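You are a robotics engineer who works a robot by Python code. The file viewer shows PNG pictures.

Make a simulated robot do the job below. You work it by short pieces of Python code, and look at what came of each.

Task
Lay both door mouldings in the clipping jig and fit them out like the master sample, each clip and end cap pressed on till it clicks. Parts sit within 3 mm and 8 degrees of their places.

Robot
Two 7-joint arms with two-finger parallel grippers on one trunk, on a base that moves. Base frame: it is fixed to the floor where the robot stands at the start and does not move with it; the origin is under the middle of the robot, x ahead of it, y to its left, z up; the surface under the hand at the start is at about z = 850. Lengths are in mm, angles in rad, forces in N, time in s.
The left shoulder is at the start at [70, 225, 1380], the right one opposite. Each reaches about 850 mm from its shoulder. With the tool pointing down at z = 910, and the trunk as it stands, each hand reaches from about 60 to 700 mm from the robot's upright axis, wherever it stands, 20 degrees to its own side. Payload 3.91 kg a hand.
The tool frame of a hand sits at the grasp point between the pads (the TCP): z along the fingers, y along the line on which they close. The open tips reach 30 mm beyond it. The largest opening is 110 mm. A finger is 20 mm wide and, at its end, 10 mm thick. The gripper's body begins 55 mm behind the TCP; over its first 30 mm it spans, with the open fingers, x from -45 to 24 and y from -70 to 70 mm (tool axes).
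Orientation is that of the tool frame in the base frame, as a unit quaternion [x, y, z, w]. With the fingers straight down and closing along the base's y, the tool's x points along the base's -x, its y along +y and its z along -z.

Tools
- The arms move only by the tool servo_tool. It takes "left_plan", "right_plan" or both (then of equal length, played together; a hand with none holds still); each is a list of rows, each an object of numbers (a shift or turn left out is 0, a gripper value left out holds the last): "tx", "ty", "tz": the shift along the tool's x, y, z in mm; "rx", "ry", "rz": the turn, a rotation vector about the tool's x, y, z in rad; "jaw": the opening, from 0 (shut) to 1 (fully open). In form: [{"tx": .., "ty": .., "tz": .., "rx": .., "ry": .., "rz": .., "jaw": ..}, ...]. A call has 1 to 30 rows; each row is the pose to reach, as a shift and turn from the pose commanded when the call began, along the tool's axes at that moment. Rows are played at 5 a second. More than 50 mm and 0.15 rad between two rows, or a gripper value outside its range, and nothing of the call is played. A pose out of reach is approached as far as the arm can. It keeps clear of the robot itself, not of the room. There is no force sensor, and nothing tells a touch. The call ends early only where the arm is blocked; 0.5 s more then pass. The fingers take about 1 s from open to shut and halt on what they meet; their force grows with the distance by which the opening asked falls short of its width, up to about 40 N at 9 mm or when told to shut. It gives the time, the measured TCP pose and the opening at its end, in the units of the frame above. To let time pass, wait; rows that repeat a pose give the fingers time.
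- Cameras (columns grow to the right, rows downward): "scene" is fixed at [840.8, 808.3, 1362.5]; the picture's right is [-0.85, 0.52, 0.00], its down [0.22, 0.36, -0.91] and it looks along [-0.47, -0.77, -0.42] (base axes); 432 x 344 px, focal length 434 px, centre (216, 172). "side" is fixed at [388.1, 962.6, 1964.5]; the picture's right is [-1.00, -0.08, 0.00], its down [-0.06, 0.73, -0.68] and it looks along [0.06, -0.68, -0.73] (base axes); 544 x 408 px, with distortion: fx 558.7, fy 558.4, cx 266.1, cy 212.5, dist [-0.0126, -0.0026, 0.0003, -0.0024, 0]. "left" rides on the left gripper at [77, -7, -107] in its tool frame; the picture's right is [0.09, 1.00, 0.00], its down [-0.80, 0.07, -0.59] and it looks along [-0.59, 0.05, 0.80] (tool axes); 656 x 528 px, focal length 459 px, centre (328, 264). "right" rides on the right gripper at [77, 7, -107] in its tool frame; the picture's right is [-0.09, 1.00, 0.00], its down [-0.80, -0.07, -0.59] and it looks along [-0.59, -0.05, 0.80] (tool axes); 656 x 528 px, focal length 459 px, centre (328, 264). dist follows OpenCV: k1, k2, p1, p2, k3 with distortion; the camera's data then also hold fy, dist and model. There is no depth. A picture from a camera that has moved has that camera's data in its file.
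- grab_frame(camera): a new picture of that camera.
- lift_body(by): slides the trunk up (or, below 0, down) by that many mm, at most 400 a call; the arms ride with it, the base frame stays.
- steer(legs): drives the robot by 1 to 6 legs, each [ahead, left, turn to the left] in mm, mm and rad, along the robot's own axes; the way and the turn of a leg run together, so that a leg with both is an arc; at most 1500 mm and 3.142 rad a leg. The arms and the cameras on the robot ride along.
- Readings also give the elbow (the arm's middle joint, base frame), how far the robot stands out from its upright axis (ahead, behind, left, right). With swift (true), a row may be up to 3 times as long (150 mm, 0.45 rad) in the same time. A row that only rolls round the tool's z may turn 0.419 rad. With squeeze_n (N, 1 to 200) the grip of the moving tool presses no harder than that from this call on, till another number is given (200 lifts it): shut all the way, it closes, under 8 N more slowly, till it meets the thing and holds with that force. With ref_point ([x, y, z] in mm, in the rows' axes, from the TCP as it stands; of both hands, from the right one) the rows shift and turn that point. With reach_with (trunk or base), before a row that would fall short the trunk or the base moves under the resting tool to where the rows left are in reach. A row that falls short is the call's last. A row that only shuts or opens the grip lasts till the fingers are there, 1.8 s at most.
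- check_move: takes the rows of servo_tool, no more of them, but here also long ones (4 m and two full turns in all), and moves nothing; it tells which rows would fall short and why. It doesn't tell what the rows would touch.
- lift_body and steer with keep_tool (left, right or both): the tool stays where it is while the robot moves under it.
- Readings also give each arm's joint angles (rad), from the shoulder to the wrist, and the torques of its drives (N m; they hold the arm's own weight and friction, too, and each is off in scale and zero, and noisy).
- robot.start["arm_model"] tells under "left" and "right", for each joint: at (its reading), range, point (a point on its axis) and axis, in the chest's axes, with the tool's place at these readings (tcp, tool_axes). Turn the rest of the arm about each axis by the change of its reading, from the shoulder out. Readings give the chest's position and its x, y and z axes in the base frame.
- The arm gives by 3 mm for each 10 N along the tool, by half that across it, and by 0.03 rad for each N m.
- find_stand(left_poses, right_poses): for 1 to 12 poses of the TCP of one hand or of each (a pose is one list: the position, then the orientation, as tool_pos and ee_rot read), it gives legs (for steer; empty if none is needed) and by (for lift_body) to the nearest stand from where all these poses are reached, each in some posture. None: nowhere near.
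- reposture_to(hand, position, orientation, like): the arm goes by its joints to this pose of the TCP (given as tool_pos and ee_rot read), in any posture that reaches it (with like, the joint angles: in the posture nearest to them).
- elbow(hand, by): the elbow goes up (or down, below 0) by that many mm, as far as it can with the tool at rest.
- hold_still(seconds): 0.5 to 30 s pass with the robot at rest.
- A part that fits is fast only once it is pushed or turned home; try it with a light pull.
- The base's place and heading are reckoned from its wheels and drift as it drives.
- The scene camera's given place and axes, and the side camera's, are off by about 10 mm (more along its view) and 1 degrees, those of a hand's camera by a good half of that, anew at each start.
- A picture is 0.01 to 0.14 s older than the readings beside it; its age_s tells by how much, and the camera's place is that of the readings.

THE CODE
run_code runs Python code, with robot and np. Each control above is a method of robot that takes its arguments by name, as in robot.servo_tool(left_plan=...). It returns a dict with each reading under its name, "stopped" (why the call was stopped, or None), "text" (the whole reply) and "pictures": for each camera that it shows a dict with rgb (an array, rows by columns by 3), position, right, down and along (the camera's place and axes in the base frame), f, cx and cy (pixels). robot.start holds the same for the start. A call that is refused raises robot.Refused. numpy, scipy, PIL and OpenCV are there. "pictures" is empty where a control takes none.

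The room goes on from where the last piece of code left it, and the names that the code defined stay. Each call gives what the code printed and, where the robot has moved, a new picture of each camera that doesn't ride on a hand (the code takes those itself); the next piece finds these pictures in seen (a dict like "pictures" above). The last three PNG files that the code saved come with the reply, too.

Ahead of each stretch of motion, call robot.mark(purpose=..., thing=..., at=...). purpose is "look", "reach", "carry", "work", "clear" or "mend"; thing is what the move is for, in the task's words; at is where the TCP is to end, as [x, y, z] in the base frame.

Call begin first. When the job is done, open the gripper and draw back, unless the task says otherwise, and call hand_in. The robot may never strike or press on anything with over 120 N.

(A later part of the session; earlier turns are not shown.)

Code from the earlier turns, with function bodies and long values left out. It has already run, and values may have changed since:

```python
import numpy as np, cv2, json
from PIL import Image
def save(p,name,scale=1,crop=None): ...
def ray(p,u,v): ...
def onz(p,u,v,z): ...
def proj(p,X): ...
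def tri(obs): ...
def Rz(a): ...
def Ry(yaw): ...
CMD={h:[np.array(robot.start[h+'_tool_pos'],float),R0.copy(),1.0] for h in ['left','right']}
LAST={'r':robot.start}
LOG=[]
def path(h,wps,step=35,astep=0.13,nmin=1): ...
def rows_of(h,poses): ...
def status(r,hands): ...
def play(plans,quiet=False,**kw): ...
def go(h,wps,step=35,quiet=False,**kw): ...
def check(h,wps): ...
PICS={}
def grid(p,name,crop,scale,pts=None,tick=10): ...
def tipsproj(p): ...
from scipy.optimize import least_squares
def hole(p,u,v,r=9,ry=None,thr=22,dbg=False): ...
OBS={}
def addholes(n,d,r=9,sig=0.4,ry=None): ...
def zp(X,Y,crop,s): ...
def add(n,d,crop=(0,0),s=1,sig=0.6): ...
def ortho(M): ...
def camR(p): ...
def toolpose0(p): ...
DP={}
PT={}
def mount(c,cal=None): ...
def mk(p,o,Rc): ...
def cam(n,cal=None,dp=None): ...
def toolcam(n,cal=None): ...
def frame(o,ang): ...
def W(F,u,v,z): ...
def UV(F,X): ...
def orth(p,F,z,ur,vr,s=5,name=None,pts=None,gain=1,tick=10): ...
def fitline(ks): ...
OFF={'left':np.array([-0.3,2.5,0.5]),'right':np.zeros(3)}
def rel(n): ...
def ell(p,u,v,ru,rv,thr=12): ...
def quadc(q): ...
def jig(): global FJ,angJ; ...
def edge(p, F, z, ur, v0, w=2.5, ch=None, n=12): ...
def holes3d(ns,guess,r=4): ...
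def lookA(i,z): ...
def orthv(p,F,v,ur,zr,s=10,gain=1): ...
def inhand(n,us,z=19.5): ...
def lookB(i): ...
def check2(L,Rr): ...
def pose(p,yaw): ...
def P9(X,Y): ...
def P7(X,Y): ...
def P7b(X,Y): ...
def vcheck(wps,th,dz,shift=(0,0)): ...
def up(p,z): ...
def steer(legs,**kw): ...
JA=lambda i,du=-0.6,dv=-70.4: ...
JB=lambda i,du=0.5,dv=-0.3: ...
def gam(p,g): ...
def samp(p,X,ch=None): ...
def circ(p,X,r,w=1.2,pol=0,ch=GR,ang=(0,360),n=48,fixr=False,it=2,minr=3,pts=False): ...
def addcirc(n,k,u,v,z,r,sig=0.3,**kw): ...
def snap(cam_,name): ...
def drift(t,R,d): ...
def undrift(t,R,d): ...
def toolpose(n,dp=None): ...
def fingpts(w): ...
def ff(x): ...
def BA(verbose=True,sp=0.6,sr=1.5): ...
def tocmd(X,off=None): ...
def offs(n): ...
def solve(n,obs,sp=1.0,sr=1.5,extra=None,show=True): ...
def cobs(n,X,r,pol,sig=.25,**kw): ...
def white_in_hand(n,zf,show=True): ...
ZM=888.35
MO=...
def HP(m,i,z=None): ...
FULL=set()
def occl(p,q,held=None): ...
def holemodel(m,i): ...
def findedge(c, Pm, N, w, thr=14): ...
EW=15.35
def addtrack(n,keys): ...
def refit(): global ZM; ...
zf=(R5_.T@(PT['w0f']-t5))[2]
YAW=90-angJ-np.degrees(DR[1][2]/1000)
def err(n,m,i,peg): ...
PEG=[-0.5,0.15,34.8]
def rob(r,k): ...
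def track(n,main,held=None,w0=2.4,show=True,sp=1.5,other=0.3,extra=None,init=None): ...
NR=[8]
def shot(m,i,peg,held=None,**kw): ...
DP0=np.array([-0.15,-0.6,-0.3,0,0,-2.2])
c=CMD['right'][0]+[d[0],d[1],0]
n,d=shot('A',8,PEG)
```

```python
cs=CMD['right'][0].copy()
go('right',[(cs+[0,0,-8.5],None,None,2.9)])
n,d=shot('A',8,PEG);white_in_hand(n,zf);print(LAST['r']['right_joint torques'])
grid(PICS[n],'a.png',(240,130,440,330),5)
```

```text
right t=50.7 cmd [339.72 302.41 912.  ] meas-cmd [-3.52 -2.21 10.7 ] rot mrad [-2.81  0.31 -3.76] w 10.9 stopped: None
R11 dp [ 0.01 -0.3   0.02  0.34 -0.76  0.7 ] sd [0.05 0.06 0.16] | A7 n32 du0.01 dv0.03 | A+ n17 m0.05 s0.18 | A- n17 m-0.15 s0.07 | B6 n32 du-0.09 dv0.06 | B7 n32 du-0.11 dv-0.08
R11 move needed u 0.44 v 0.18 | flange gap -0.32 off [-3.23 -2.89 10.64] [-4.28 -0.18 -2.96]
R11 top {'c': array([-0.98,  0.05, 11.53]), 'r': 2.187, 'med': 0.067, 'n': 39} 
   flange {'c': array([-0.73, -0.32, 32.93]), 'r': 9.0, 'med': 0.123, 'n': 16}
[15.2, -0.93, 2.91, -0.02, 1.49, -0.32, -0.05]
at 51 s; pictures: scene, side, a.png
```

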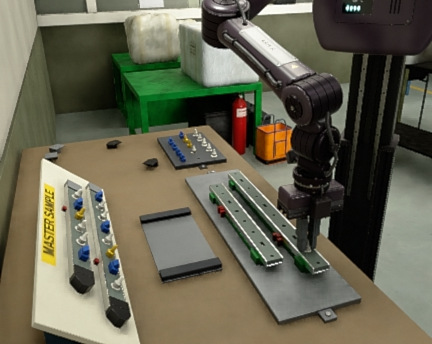

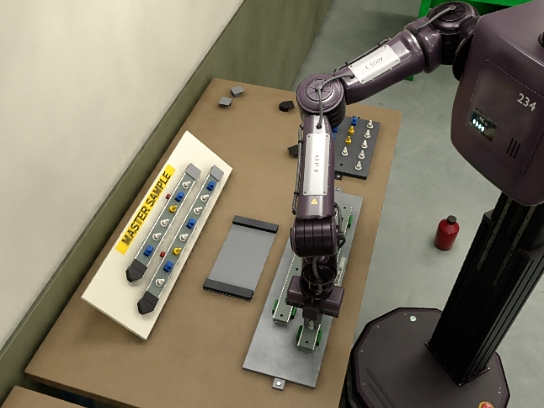

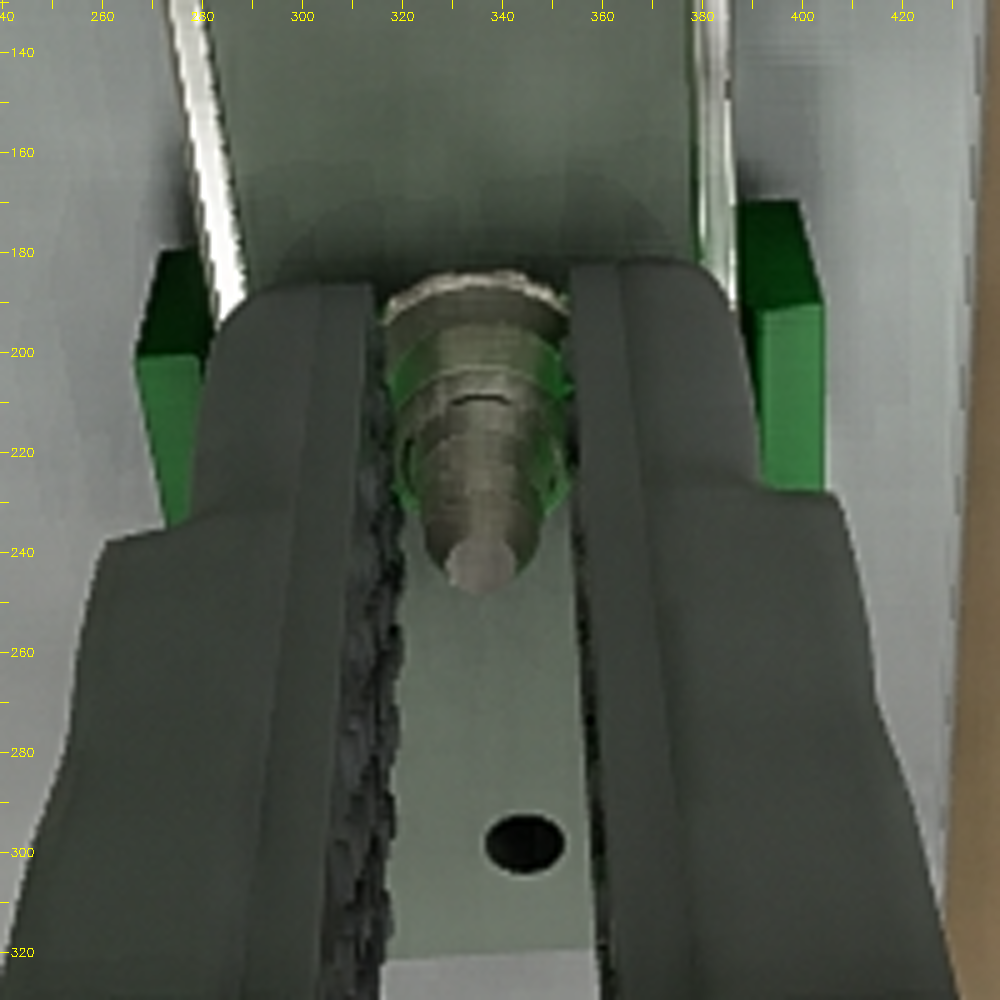

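```python
def pix(n,m,i,ref,w=1.5):
    # image place of a hole, found near where picture ref's pose puts it
    c=dict(cam(ref));c['rgb']=PICS[n]['rgb'];Pm,N=holemodel(m,i);k=np.zeros(3)
    for ww in(w,0.8):
        P2=Pm+[k[0],k[1],0];s=findedge(c,P2,N,ww);g=np.isfinite(s)
        if g.sum()<10: return None
        A=np.c_[N[g][:,:2],np.ones(g.sum())];k=k*[1,1,0]+least_squares(lambda y:A@y-s[g],np.zeros(3),loss='cauchy',f_scale=.1).x
    F=MO[m]['F'];return np.array([k[:2]@F[1][:2],k[:2]@F[2][:2]])
ref=n
go('right',[(cs+[0,0,2.0],None,None,5.5)])
NR[0]+=1;n='R%d'%NR[0];snap('right',n);print(LAST['r']['right_joint torques'])
for m,i in[('A',7),('A',9),('B',6),('B',7)]: print(m,i,pix(ref,m,i,ref),pix(n,m,i,ref,2.2))
white_in_hand(n,zf)
Image.fromarray(np.hstack([grid(PICS[k],None,(250,10,430,330),3) for k in(ref,n)])).save('a.png')
```

```text
right t=51.6 cmd [339.72 302.41 922.5 ] meas-cmd [-1.72 -1.01  1.2 ] rot mrad [-2.5   3.12 -3.76] w 10.8 stopped: None
[27.31, -0.68, 7.28, 0.92, -0.13, -0.01, -0.07]
A 7 [0.03 0.03] [ 0.05 -0.07]
A 9 [-0.22 -0.22] [ 0.33 -0.14]
B 6 [-0.1   0.05] [-0.32 -0.7 ]
B 7 [-0.15 -0.09] [-0.39 -0.83]
R12 top {'c': array([-1.34,  0.07, 11.53]), 'r': 2.23, 'med': 0.054, 'n': 46} 
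   flange {'c': array([-0.85,  0.08, 32.93]), 'r': 9.0, 'med': 0.078, 'n': 20}
at 52 s; pictures: scene, side, a.png
```

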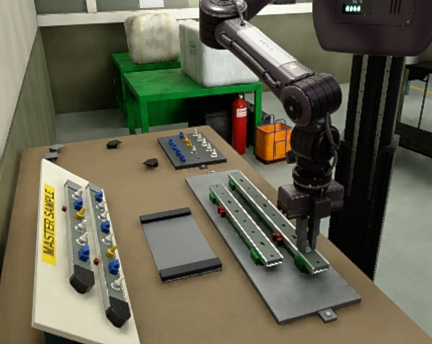

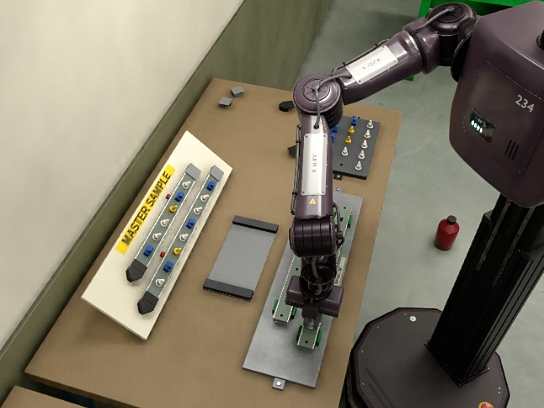

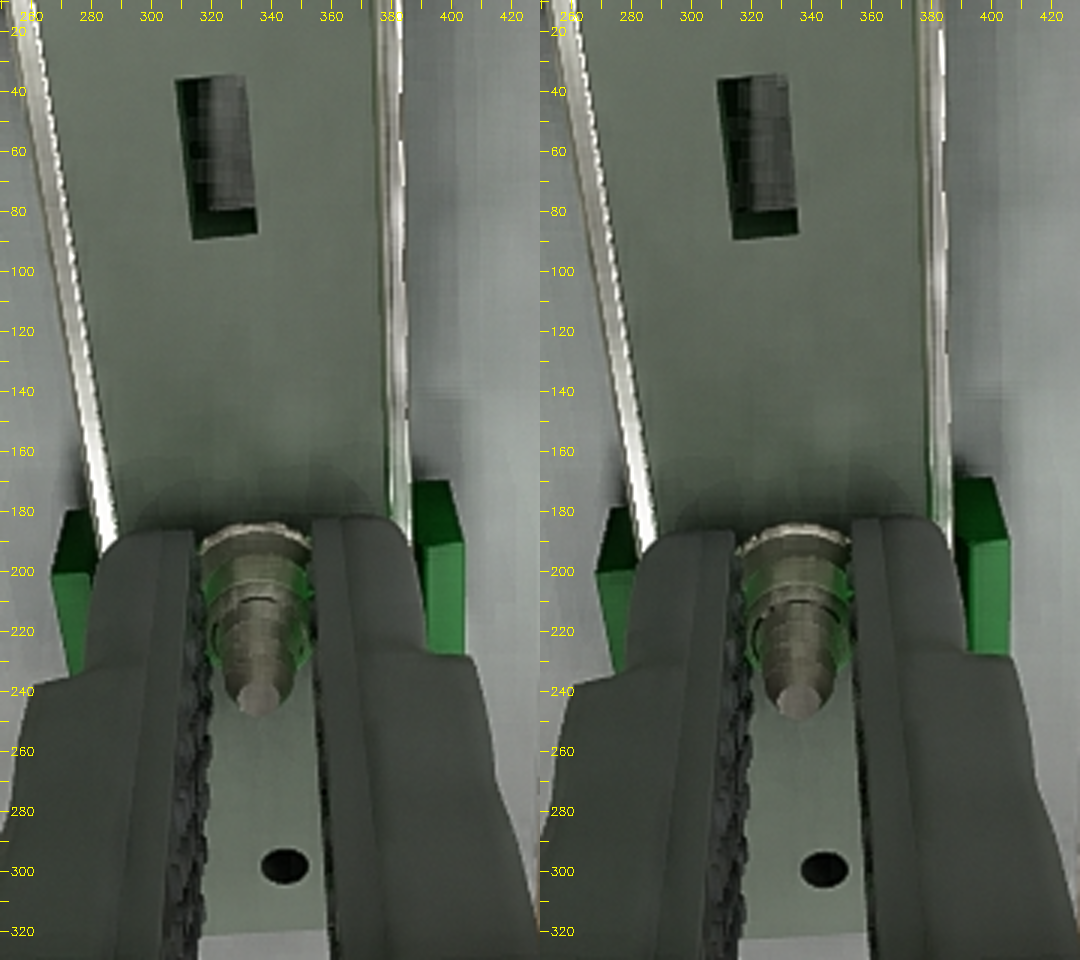

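```python
go('right',[(cs+[0,0,4.0],None,None)])
NR[0]+=1;n='R%d'%NR[0];snap('right',n);print(LAST['r']['right_joint torques'])
for m,i in[('A',7),('A',9),('B',6),('B',7)]: print(m,i,pix(ref,m,i,ref),pix(n,m,i,ref,2.6))
white_in_hand(n,zf)
Image.fromarray(np.hstack([grid(PICS[k],None,(250,10,430,330),3) for k in(ref,n)])).save('a.png')
```

```text
right t=52.2 cmd [339.72 302.41 924.5 ] meas-cmd [-2.42 -2.41  1.2 ] rot mrad [-1.25  1.56 -3.76] w 10.8 stopped: None
[26.39, -1.04, 6.93, 0.88, -0.06, -0.07, 0.03]
A 7 [0.03 0.03] [-0.01 -0.15]
A 9 [-0.22 -0.22] [ 0.74 -0.07]
B 6 [-0.1   0.05] [-0.93 -2.96]
B 7 [-0.15 -0.09] [-1.6 -2.5]
R13 top {'c': array([-1.21,  0.04, 11.53]), 'r': 2.256, 'med': 0.052, 'n': 37} 
   flange {'c': array([-0.9 ,  0.26, 32.93]), 'r': 9.0, 'med': 0.108, 'n': 18}
at 52 s; pictures: scene, side, a.png
```

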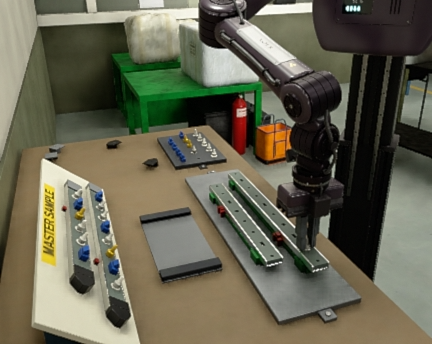

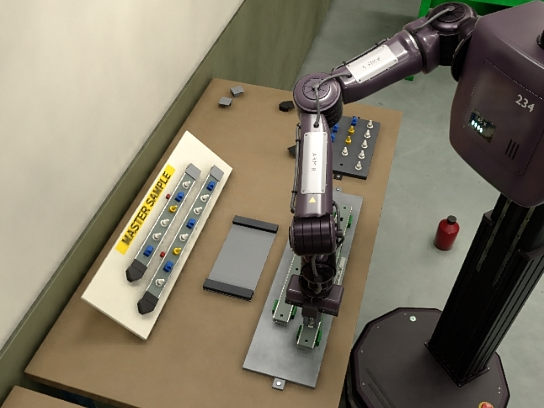

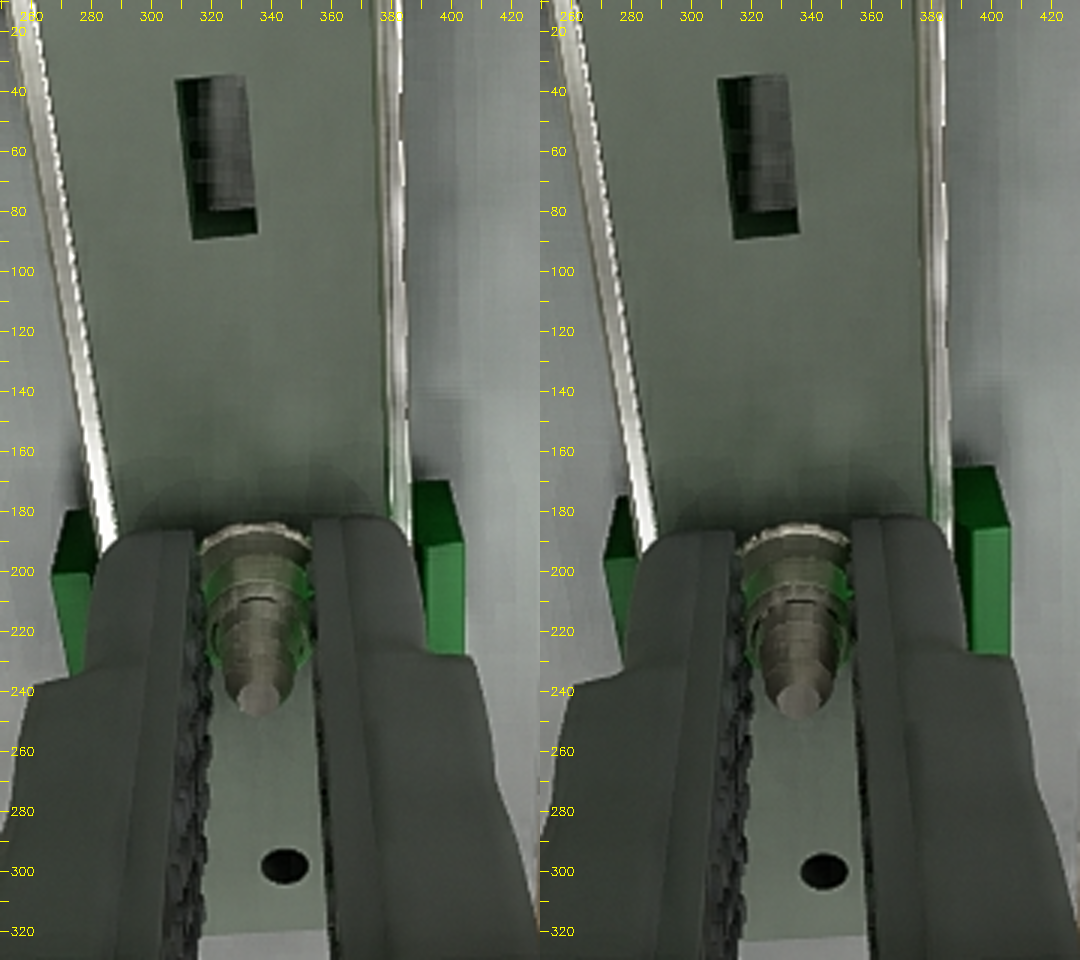

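```python
robot.mark(purpose='clear',thing='white clip',at=HP('A',8,960).tolist())
go('right',[(cs+[0,0,-1.5],None,None,3),(cs+[0,0,-1.5],None,0.25),(cs+[0,0,15],None,None,17),(cs+[0,-4,42],None,None,28)])
FULL.add(('A',8))
n,d=shot('A',8,PEG,other=0.15)
c=cam(n);print(circ(c,HP('A',8,ZM+23.3),2.25,pol=-1),circ(c,HP('A',8,ZM+1.9),9,pol=-1,ang=(170,350)),HP('A',8))
def seat(tag):
    snap('side','S'+tag);snap('scene','C'+tag)
    for m in 'AB':
        print(m,{k:(UV(MO[m]['F'],X)-[MO[m]['U'][k],0,ZM]).round(1).tolist() for k,X in holes3d(['S'+tag,'C'+tag],{i:HP(m,i) for i in range(len(MO[m]['U'])) if (m,i) not in FULL and MO[m]['kind'][i]!='s'}).items()})
seat('19')
grid(PICS[n],'a.png',(0,0,656,400),2)
```

```text
right t=54.1 cmd [339.72 298.41 962.5 ] meas-cmd [-2.02 -3.61  2.5 ] rot mrad [-2.81  0.31 -3.76] w 27.2 stopped: None
R14 dp [-0.25 -0.18  0.79 -0.26 -1.07 -0.01] sd [0.1  0.11 0.25] | A7 n32 du0.01 dv0.02 | A+ n23 m-0.08 s0.09 | A- n22 m-0.17 s0.12 | B6 n30 du-0.31 dv-0.23 | B7 n31 du-0.03 dv-0.23
R14 move needed u 4.41 v -1.79 | flange gap 42.61 off [-2.12 -3.24  3.08] [-2.7   0.93 -3.51]
{'c': array([335.3 , 302.58, 911.46]), 'r': 2.237, 'med': 0.031, 'n': 43} {'c': array([335.26, 302.38, 890.06]), 'r': 9.023, 'med': 0.07, 'n': 44} [335.18 302.22 888.16]
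A {0: [0.9, -0.9, -0.0], 9: [0.4, 0.7, -0.1]}
B {3: [-0.1, 0.8, 1.2], 7: [0.1, -0.1, 0.0]}
at 54 s; pictures: scene, side, a.png
```

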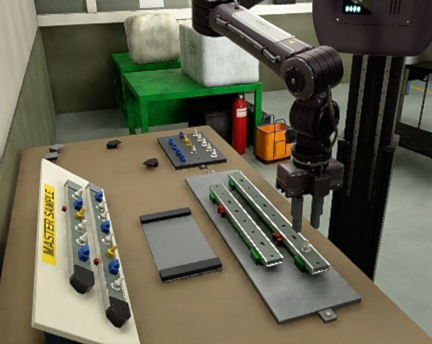

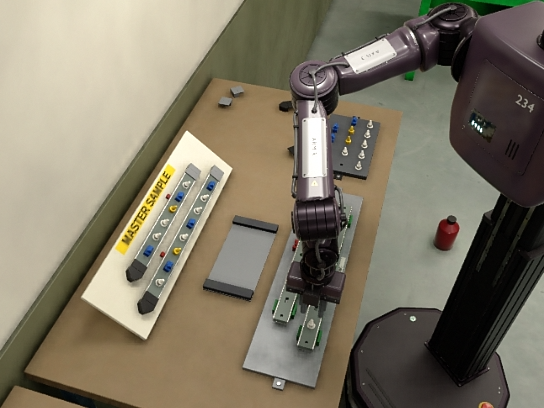

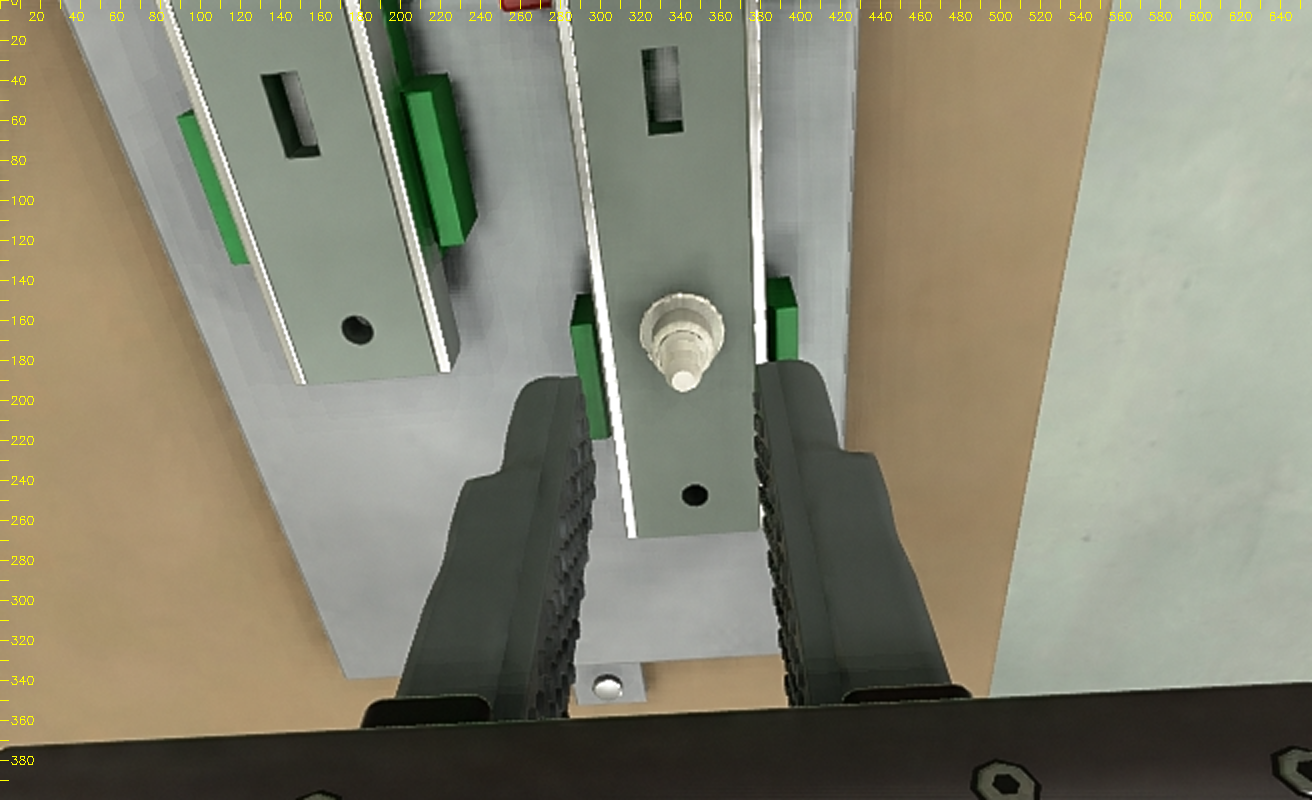

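```python
sm=(PT['K1c']+PT['K1d'])/2;e=PT['K1d']-PT['K1c'];dK=np.array([e[1],-e[0],0]);dK/=np.linalg.norm(dK)
if dK@(PT['K1c']-PT['K1b'])<0: dK=-dK
hK=np.degrees(np.arctan2(dK[1],dK[0]))%360;print(sm,hK,np.linalg.norm(e),np.linalg.norm(PT['K1c']-PT['K1b']))
OFF['right']=np.array([-2.6,-2.8,2.0])
X=sm-11*dK;X[2]=896
robot.mark(purpose='reach',thing='black end cap',at=X.tolist())
Xa=sm-72*dK;Xa[2]=925;g=tocmd(Xa);c=CMD['right'][0].copy()
check('right',[(c*.5+g*.5+[0,0,20],145),(g,hK),(tocmd(X),hK)])
go('right',[(c*.2+g*.8+[0,0,22],YAW+(hK-YAW)*.82,0.55,36),(g+[0,8,8],hK-1.5,0.6,28),(g,hK-0.3,None)])
NR[0]+=1;n='R%d'%NR[0];p=snap('right',n);print(n,offs(n),LAST['r']['right_joint angles'])
grid(p,'a.png',(0,0,656,400),2,proj(cam(n),np.array([PT['K1'+k] for k in 'abcde' if 'K1'+k in PT])))
grid(gam(p,.6),'b.png',(280,250,410,360),9)
```

```text
[ 394.02 -311.79  868.1 ] 214.82225995735035 34.32002620630914 19.778654907177646
every row is in reach
right t=58.8 cmd [ 454.57 -270.35  923.  ] meas-cmd [-4.27 -4.25  0.  ] rot mrad [-4.41  0.72  2.41] w 69.1 stopped: None
R15 (array([-4.66, -3.79,  0.97]), array([-3.38,  1.52,  2.31])) [1.452, 1.672, -2.131, 1.588, -0.894, 0.0, -1.698]
at 59 s; pictures: scene, side, a.png, b.png
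```

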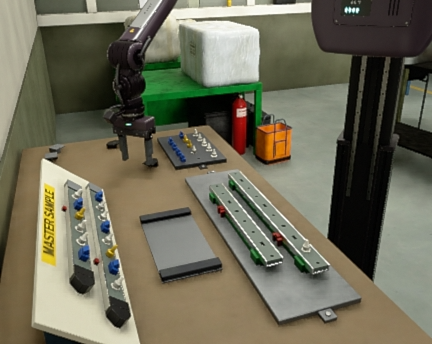

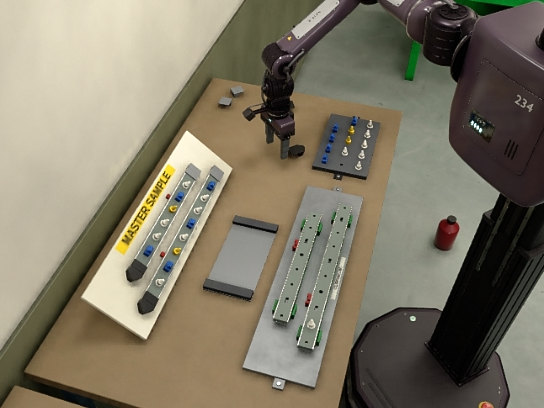

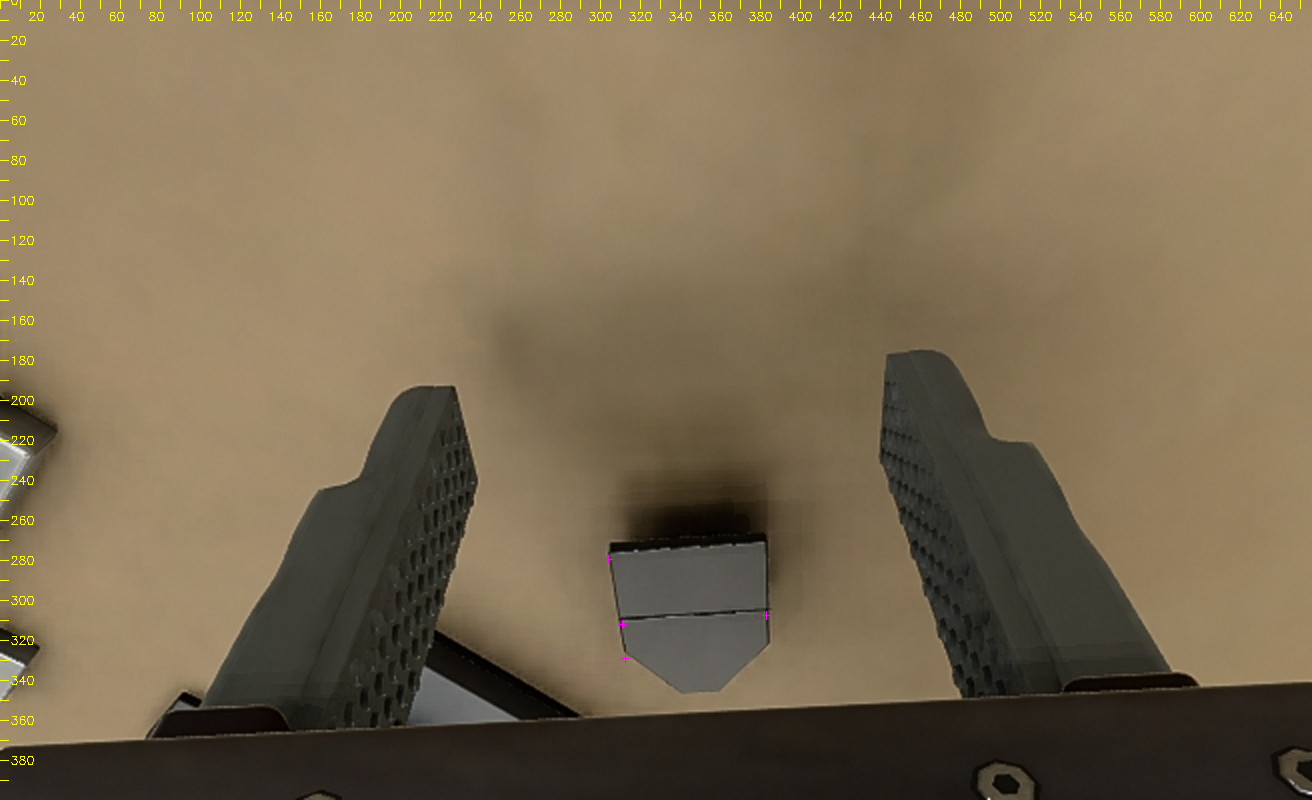

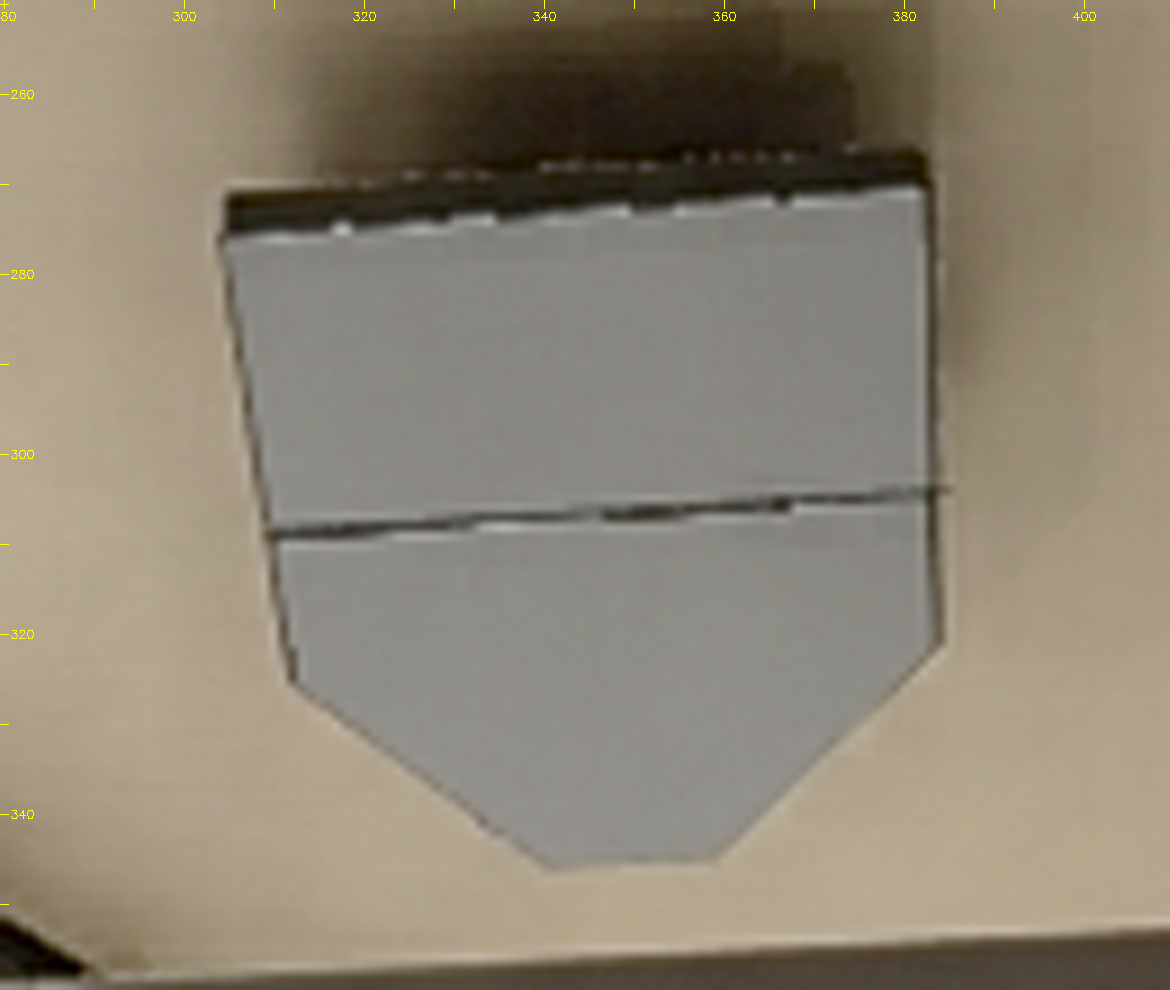

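```python
q=dict(p);q['rgb']=np.clip(p['rgb'].astype(float)*5,0,255).astype(np.uint8)
grid(q,'a.png',(315,245,375,285),16)
add(n,dict(K1b=(221,237),K1a=(931,184),K1c=(269,537),K1d=(937,491),K1e=(290,684)),(280,250),9,0.6)
c=cam(n)
for k in 'abcde': print(k,onz(c,*OBS[n,'K1'+k][:2],868.1))
F=frame(sm,90-hK)
a=orth(gam(c,.5),F,868.1,(-35,35),(-25,25),16,tick=5);Image.fromarray(a).save('b.png')
print(UV(F,c['position']))
# master sample: seam to first clip
Image.fromarray(np.hstack([grid(PICS['C15'],None,(135,150,165,175),16),grid(PICS['S15'],None,(283,140,313,165),16)])).save('c.png')
```

```text
a [ 422.48 -313.41  868.1 ]
b [ 401.73 -284.76  868.1 ]
c [ 385.2  -296.53  868.1 ]
d [ 405.83 -325.09  868.1 ]
e [ 376.3  -302.71  868.1 ]
[-148.35   -5.02 1030.06]
at 59 s; pictures: a.png, b.png, c.png
```

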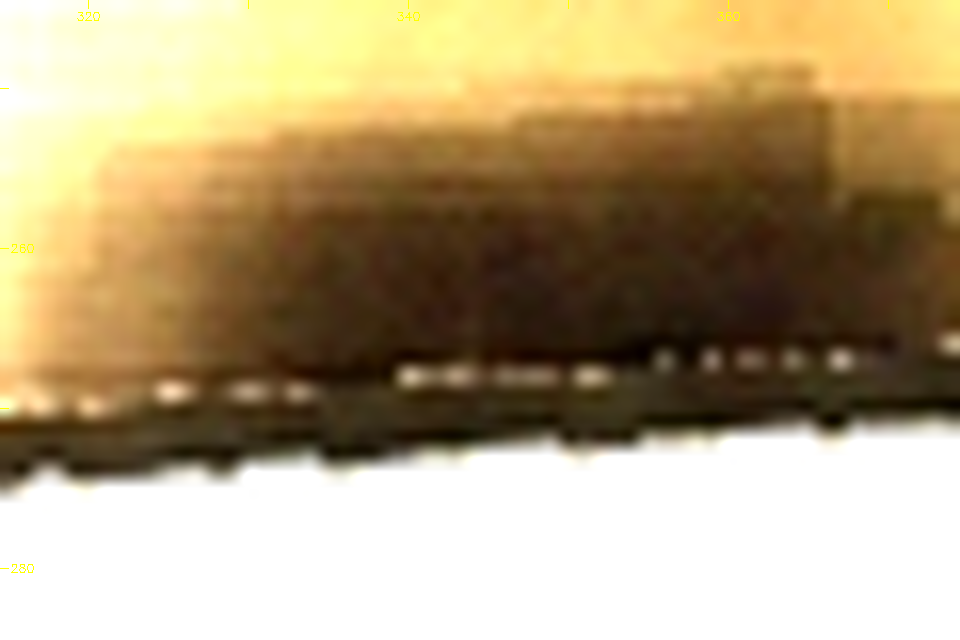

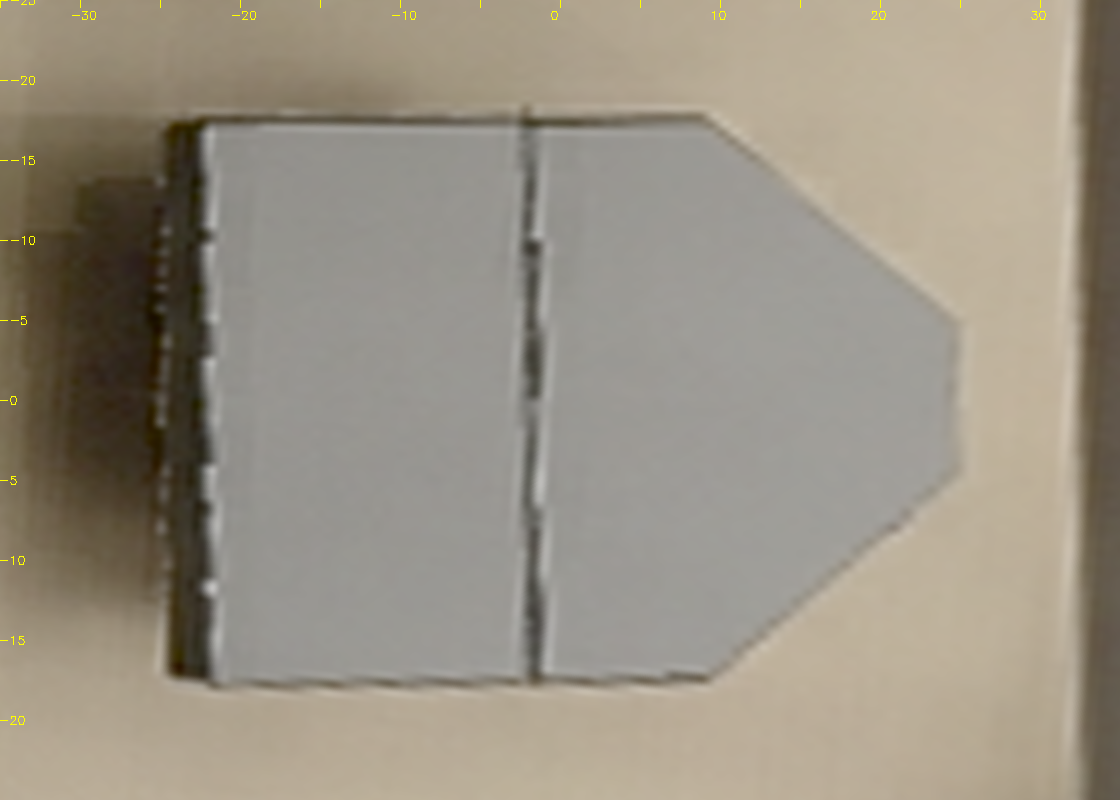

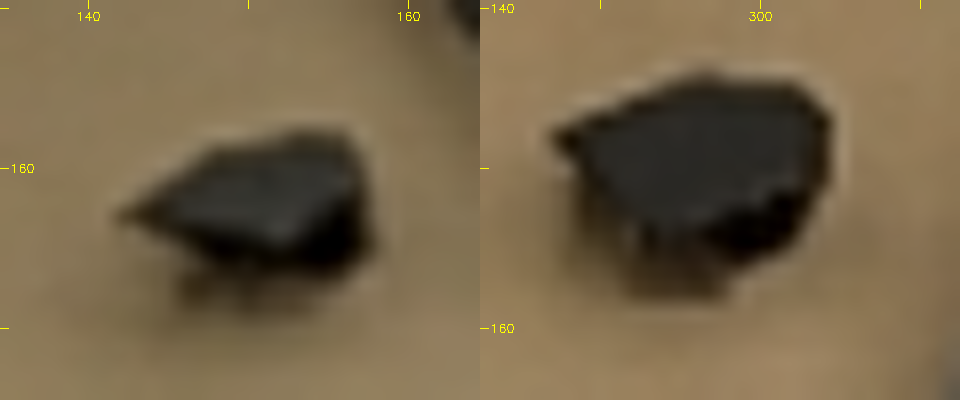

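```python
OBS['R15','K1b']=OBS['R15','K1b']
OFF['right']=offs('R15')[0]*.5+np.array([-2.6,-2.8,2.0])*.5
smK=(onz(c,*OBS['R15','K1c'][:2],868.1)+onz(c,*OBS['R15','K1d'][:2],868.1))/2
X=smK-11*dK;X[2]=868.1+30+8;g=tocmd(X)
go('right',[(g+[8,6,11],hK+0.3,0.47,30),(g+[0,0,4],None,None),(g,None,None)])
NR[0]+=1;n='R%d'%NR[0];p=snap('right',n);print(n,offs(n))
grid(p,'a.png',(0,0,656,400),2,proj(cam(n),np.array([PT[k] for k in PT if k[0] in 'KTb'])))
grid(gam(p,.6),'b.png',(265,150,405,300),8)
```

```text
right t=60.6 cmd [ 406.86 -303.48  904.62] meas-cmd [-4.26 -3.72  1.78] rot mrad [1.91 0.6  0.77] w 51.2 stopped: None
R16 (array([-3.59, -3.25,  2.02]), array([1.99, 0.68, 0.22]))
at 61 s; pictures: scene, side, a.png, b.png
```

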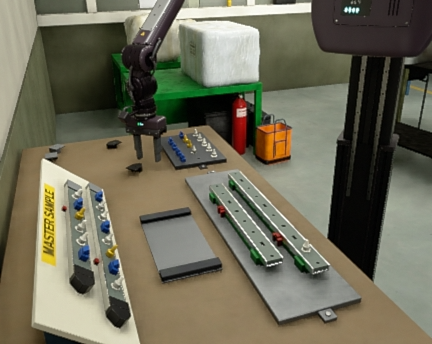

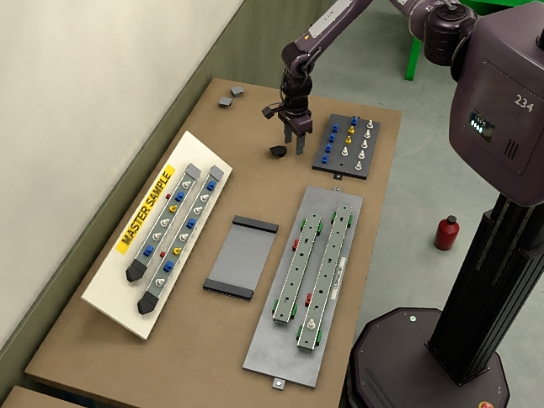

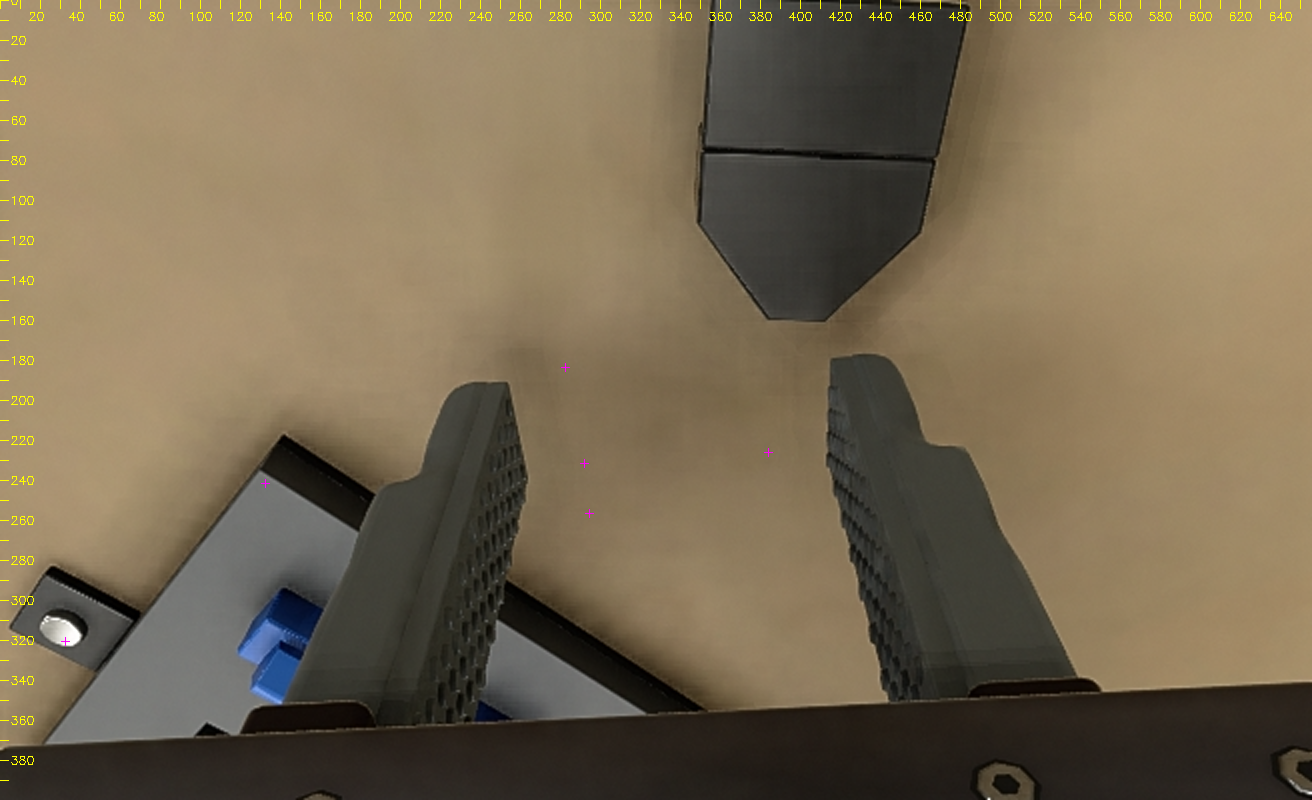

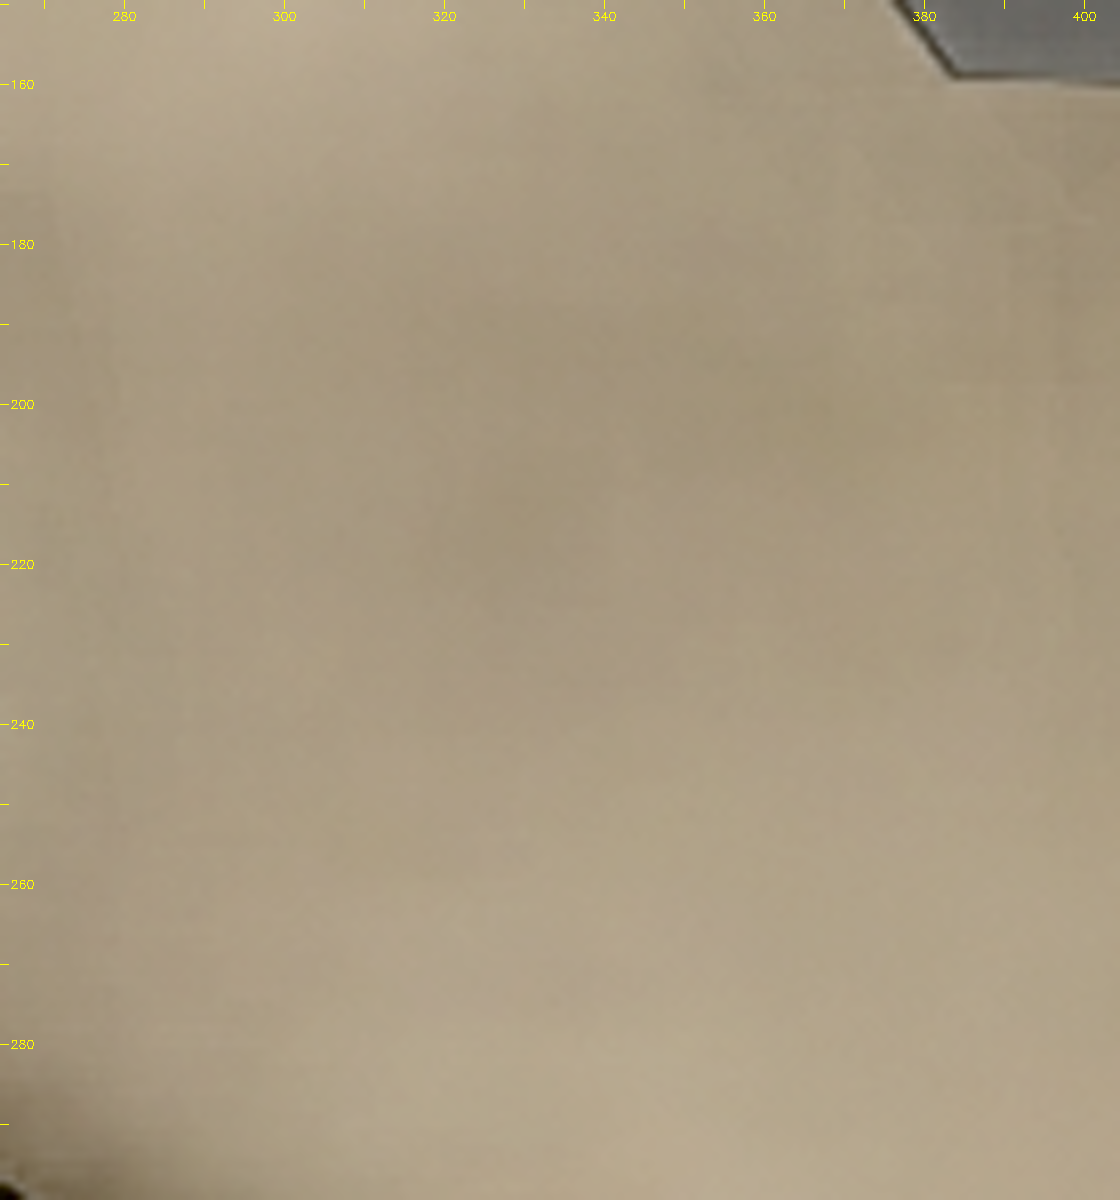

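```python
snap('side','S20');snap('scene','C20')
Image.fromarray(np.hstack([grid(PICS[k],None,(205,75,390,190),3.5) for k in('S19','S20')])).save('a.png')
grid(gam(p,.7),'b.png',(340,0,495,170),6)
c=cam(n)
for k,q in dict(a=(484,3),c=(351.5,74),d=(467.5,78.5),e=(349,111),f=(460,116),g=(384,159.5),h=(412.5,160)).items(): print(k,onz(c,*q,868.1))
print(onz(c,*zp(260,469,(0,0),2),PT['T1'][2]),PT['T1'],circ(c,PT['bt'],4.4,w=3,pol=-1),PT['bt'])
print(LOG[-1][1]['right_tool_pos'],LOG[-2][1]['right_tool_pos'])
```

```text
a [ 477.32 -308.35  868.1 ]
c [ 442.92 -286.97  868.1 ]
d [ 459.69 -317.68  868.1 ]
e [ 433.13 -292.23  868.1 ]
f [ 449.75 -323.19  868.1 ]
g [ 425.36 -310.97  868.1 ]
h [ 430.12 -319.27  868.1 ]
[ 348.1  -245.35  864.26] [ 345.37 -247.15  864.26] {'c': array([ 272.74, -216.99,  856.93]), 'r': 4.45, 'med': 0.092, 'n': 43} [ 269.94 -218.54  856.93]
[402.6, -307.2, 906.4] [450.3, -274.6, 923.0]
at 61 s; pictures: a.png, b.png
```

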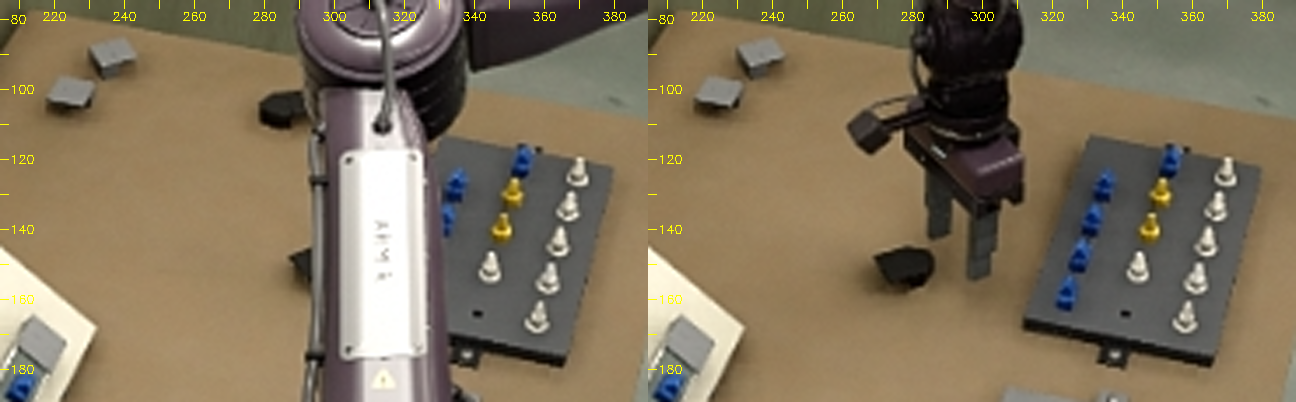

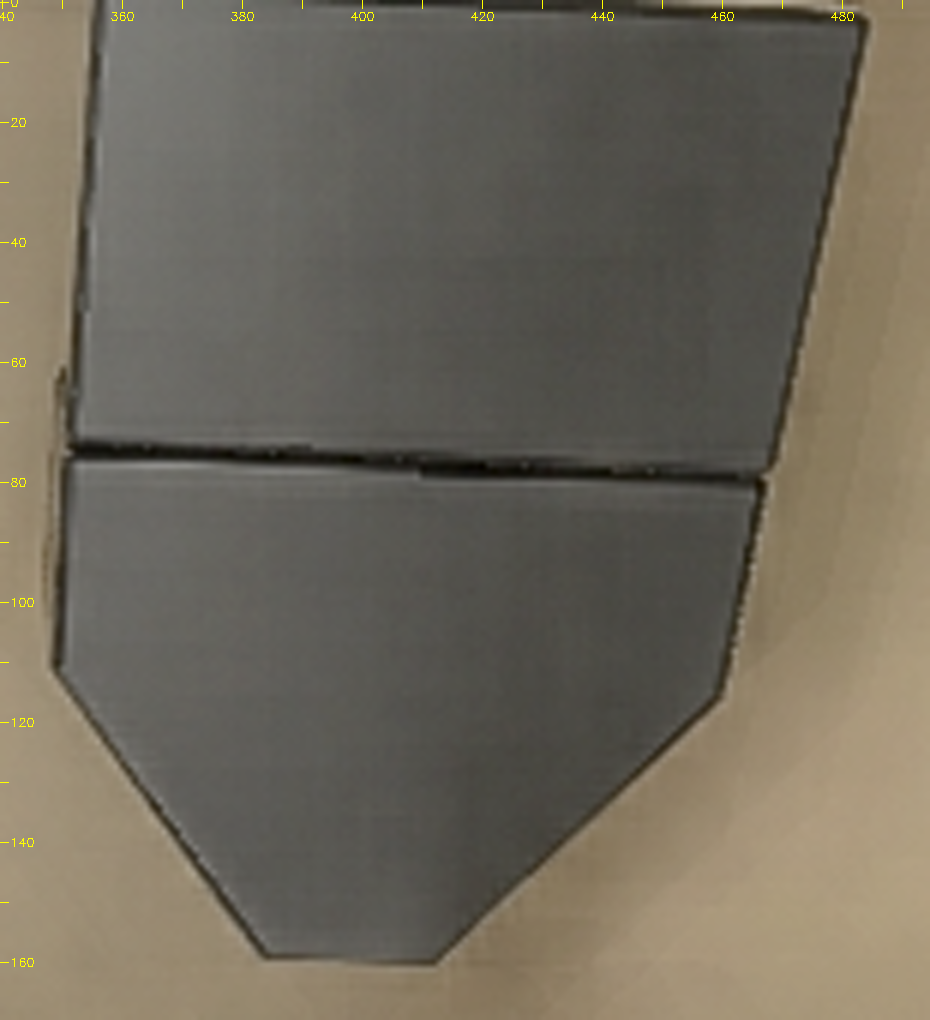

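```python
o=circ(c,PT['bt'],4.4,w=3,pol=-1);OBS[n,'bt']=tuple(proj(c,o['c']))+(.5,)
OBS[n,'T1']=zp(260,469,(0,0),2)+(.6,)
s=BA();jig();refit()
c=cam(n);zK=PT['K1c'][2];print(zK,PT['T1'],offs(n))
KP={k:onz(c,*q,zK) for k,q in dict(a=(484,3),c=(351.5,74.3),d=(467.5,78.8),e=(349,111),f=(460,116),g=(384,159.5),h=(412.5,160)).items()}
smK=(KP['c']+KP['d'])/2;e=KP['d']-KP['c'];dK=np.array([e[1],-e[0],0]);dK/=np.linalg.norm(dK);hK=np.degrees(np.arctan2(dK[1],dK[0]))%360
print(smK,hK,np.linalg.norm(e))
F=frame(smK,90-hK);orth(gam(c,.6),F,zK,(-25,32),(-22,22),18,'a.png',tick=2)
```

```text
C0 rms 0.09 {} None
C15 rms 0.07 {} None
L0 rms 0.26 {} [ 0.1  -0.06  0.22  0.21 -1.05 -0.45]
L1 rms 0.20 {} [ 0.23 -0.49 -0.27 -0.92 -0.04  0.09]
L10 rms 0.08 {} [-0.05  0.05 -0.09 -0.04  0.02 -0.16]
L12 rms 0.01 {} [ 0.1   0.01 -0.03 -0.01 -0.03 -0.02]
L13 rms 0.07 {} [-0.95  0.48  0.85  0.22  0.37 -0.01]
L14 rms 0.02 {} [ 0.26 -0.04 -0.15 -0.04 -0.09 -0.04]
L2 rms 0.10 {} [ 0.15 -0.    0.15 -0.   -0.3  -0.08]
L3 rms 0.22 {} [ 0.14  0.71 -0.11  0.12  0.08  0.38]
L9 rms 0.02 {} [ 0.07 -0.26 -0.15 -0.12 -0.04  0.02]
R1 rms 0.20 {} [-0.24 -0.36 -0.26 -0.79  0.34  0.25]
R15 rms 0.31 {} [-0.22  0.06 -0.17  0.01 -0.07 -0.06]
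R16 rms 0.15 {} [-0.38 -0.81  0.23 -0.1   0.18  0.39]
R2 rms 0.20 {} [ 0.09  0.31  0.02  0.39 -0.12  0.17]
R3 rms 0.09 {} [-0.65  0.85  0.45  0.65  0.31  0.28]
R4 rms 0.04 {} [ 0.96 -0.24 -0.27 -0.21 -0.37 -0.19]
R5 rms 0.05 {} [ 0.24  0.19 -0.13 -0.06 -0.13  0.35]
R7 rms 0.03 {} [ 0.07 -0.32 -0.14 -0.12  0.04 -0.26]
S0 rms 0.18 {'A7': [-0.2, 0.9]} None
S15 rms 0.14 {} None
fing L0 [ 0.11 -0.03  0.3   0.1  -0.04 -0.08  0.16 -0.1 ]
fing L1 [-0.09  0.22  0.26  0.31  0.13 -0.05  0.06 -0.58]
fing R0 [-0.65 -0.5  -0.77 -1.7   0.21 -0.03 -0.04  0.01]
fing L2 [ 0.01  0.15 -0.96  2.17  0.04 -0.46 -0.1  -1.76]
fing R4 [ 0.23 -0.53  0.21  0.33  0.15  0.69  0.95  1.36]
left [  0.36   1.18  -1.91  -7.43   2.13 -17.11] sd [0.3  0.33 0.28 1.82 1.9  1.54]
right [  1.45  -1.24   0.99  -5.44  -7.61 -10.21] sd [0.49 0.42 0.39 3.22 2.38 1.72]
side [-0.8   2.37 -9.12  3.63  4.75 -2.95] sd [5.21 2.95 5.02 3.32 3.57 3.14]
scene [-3.11  5.18 15.47  6.34 -9.93 15.43] sd [2.81 2.05 2.77 2.52 2.76 3.17]
drift {1: array([-0.33,  0.97,  4.17])} [0.54 0.65 2.14]
FS1 [ 60.18  23.7  878.76]
FS2 [ 80.19  23.54 878.78]
Wa [-14.62  25.71 880.33]
Wb [-15.12  19.75 880.34]
Wc [ 14.77  19.21 880.34]
Wd [ 15.05  25.1  880.36]
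We [-15.15 -19.61 880.37]
Wf [-14.78 -24.99 880.36]
Wg [ 14.73 -25.27 880.35]
Wh [ 15.12 -19.91 880.36]
spot [ 25.47  44.36 862.07]
FL1 [210.26 -46.43 878.76]
FL2 [230.41 -46.34 878.77]
Wi [245.75  25.07 880.34]
Wj [244.88  19.82 880.36]
Wk [245.79 -19.84 880.34]
Wl [245.32 -25.05 880.35]
12.17145940934307 [341.87  -1.14   0.  ]
A [130.11 -70.43   0.  ] 12.123268925008816 scale 1.0022197944449964 888.0499952880538
B [131.37  -0.31   0.  ] 12.10100007795498 scale 1.0015519200386427 888.0499952880538
867.4830499352817 [ 345.81 -247.08  863.2 ] (array([-3.98, -4.07,  2.24]), array([1.89, 0.86, 0.61]))
[ 450.05 -304.23  867.48] 208.69456336249056 35.143809025006924
at 61 s; pictures: a.png
```

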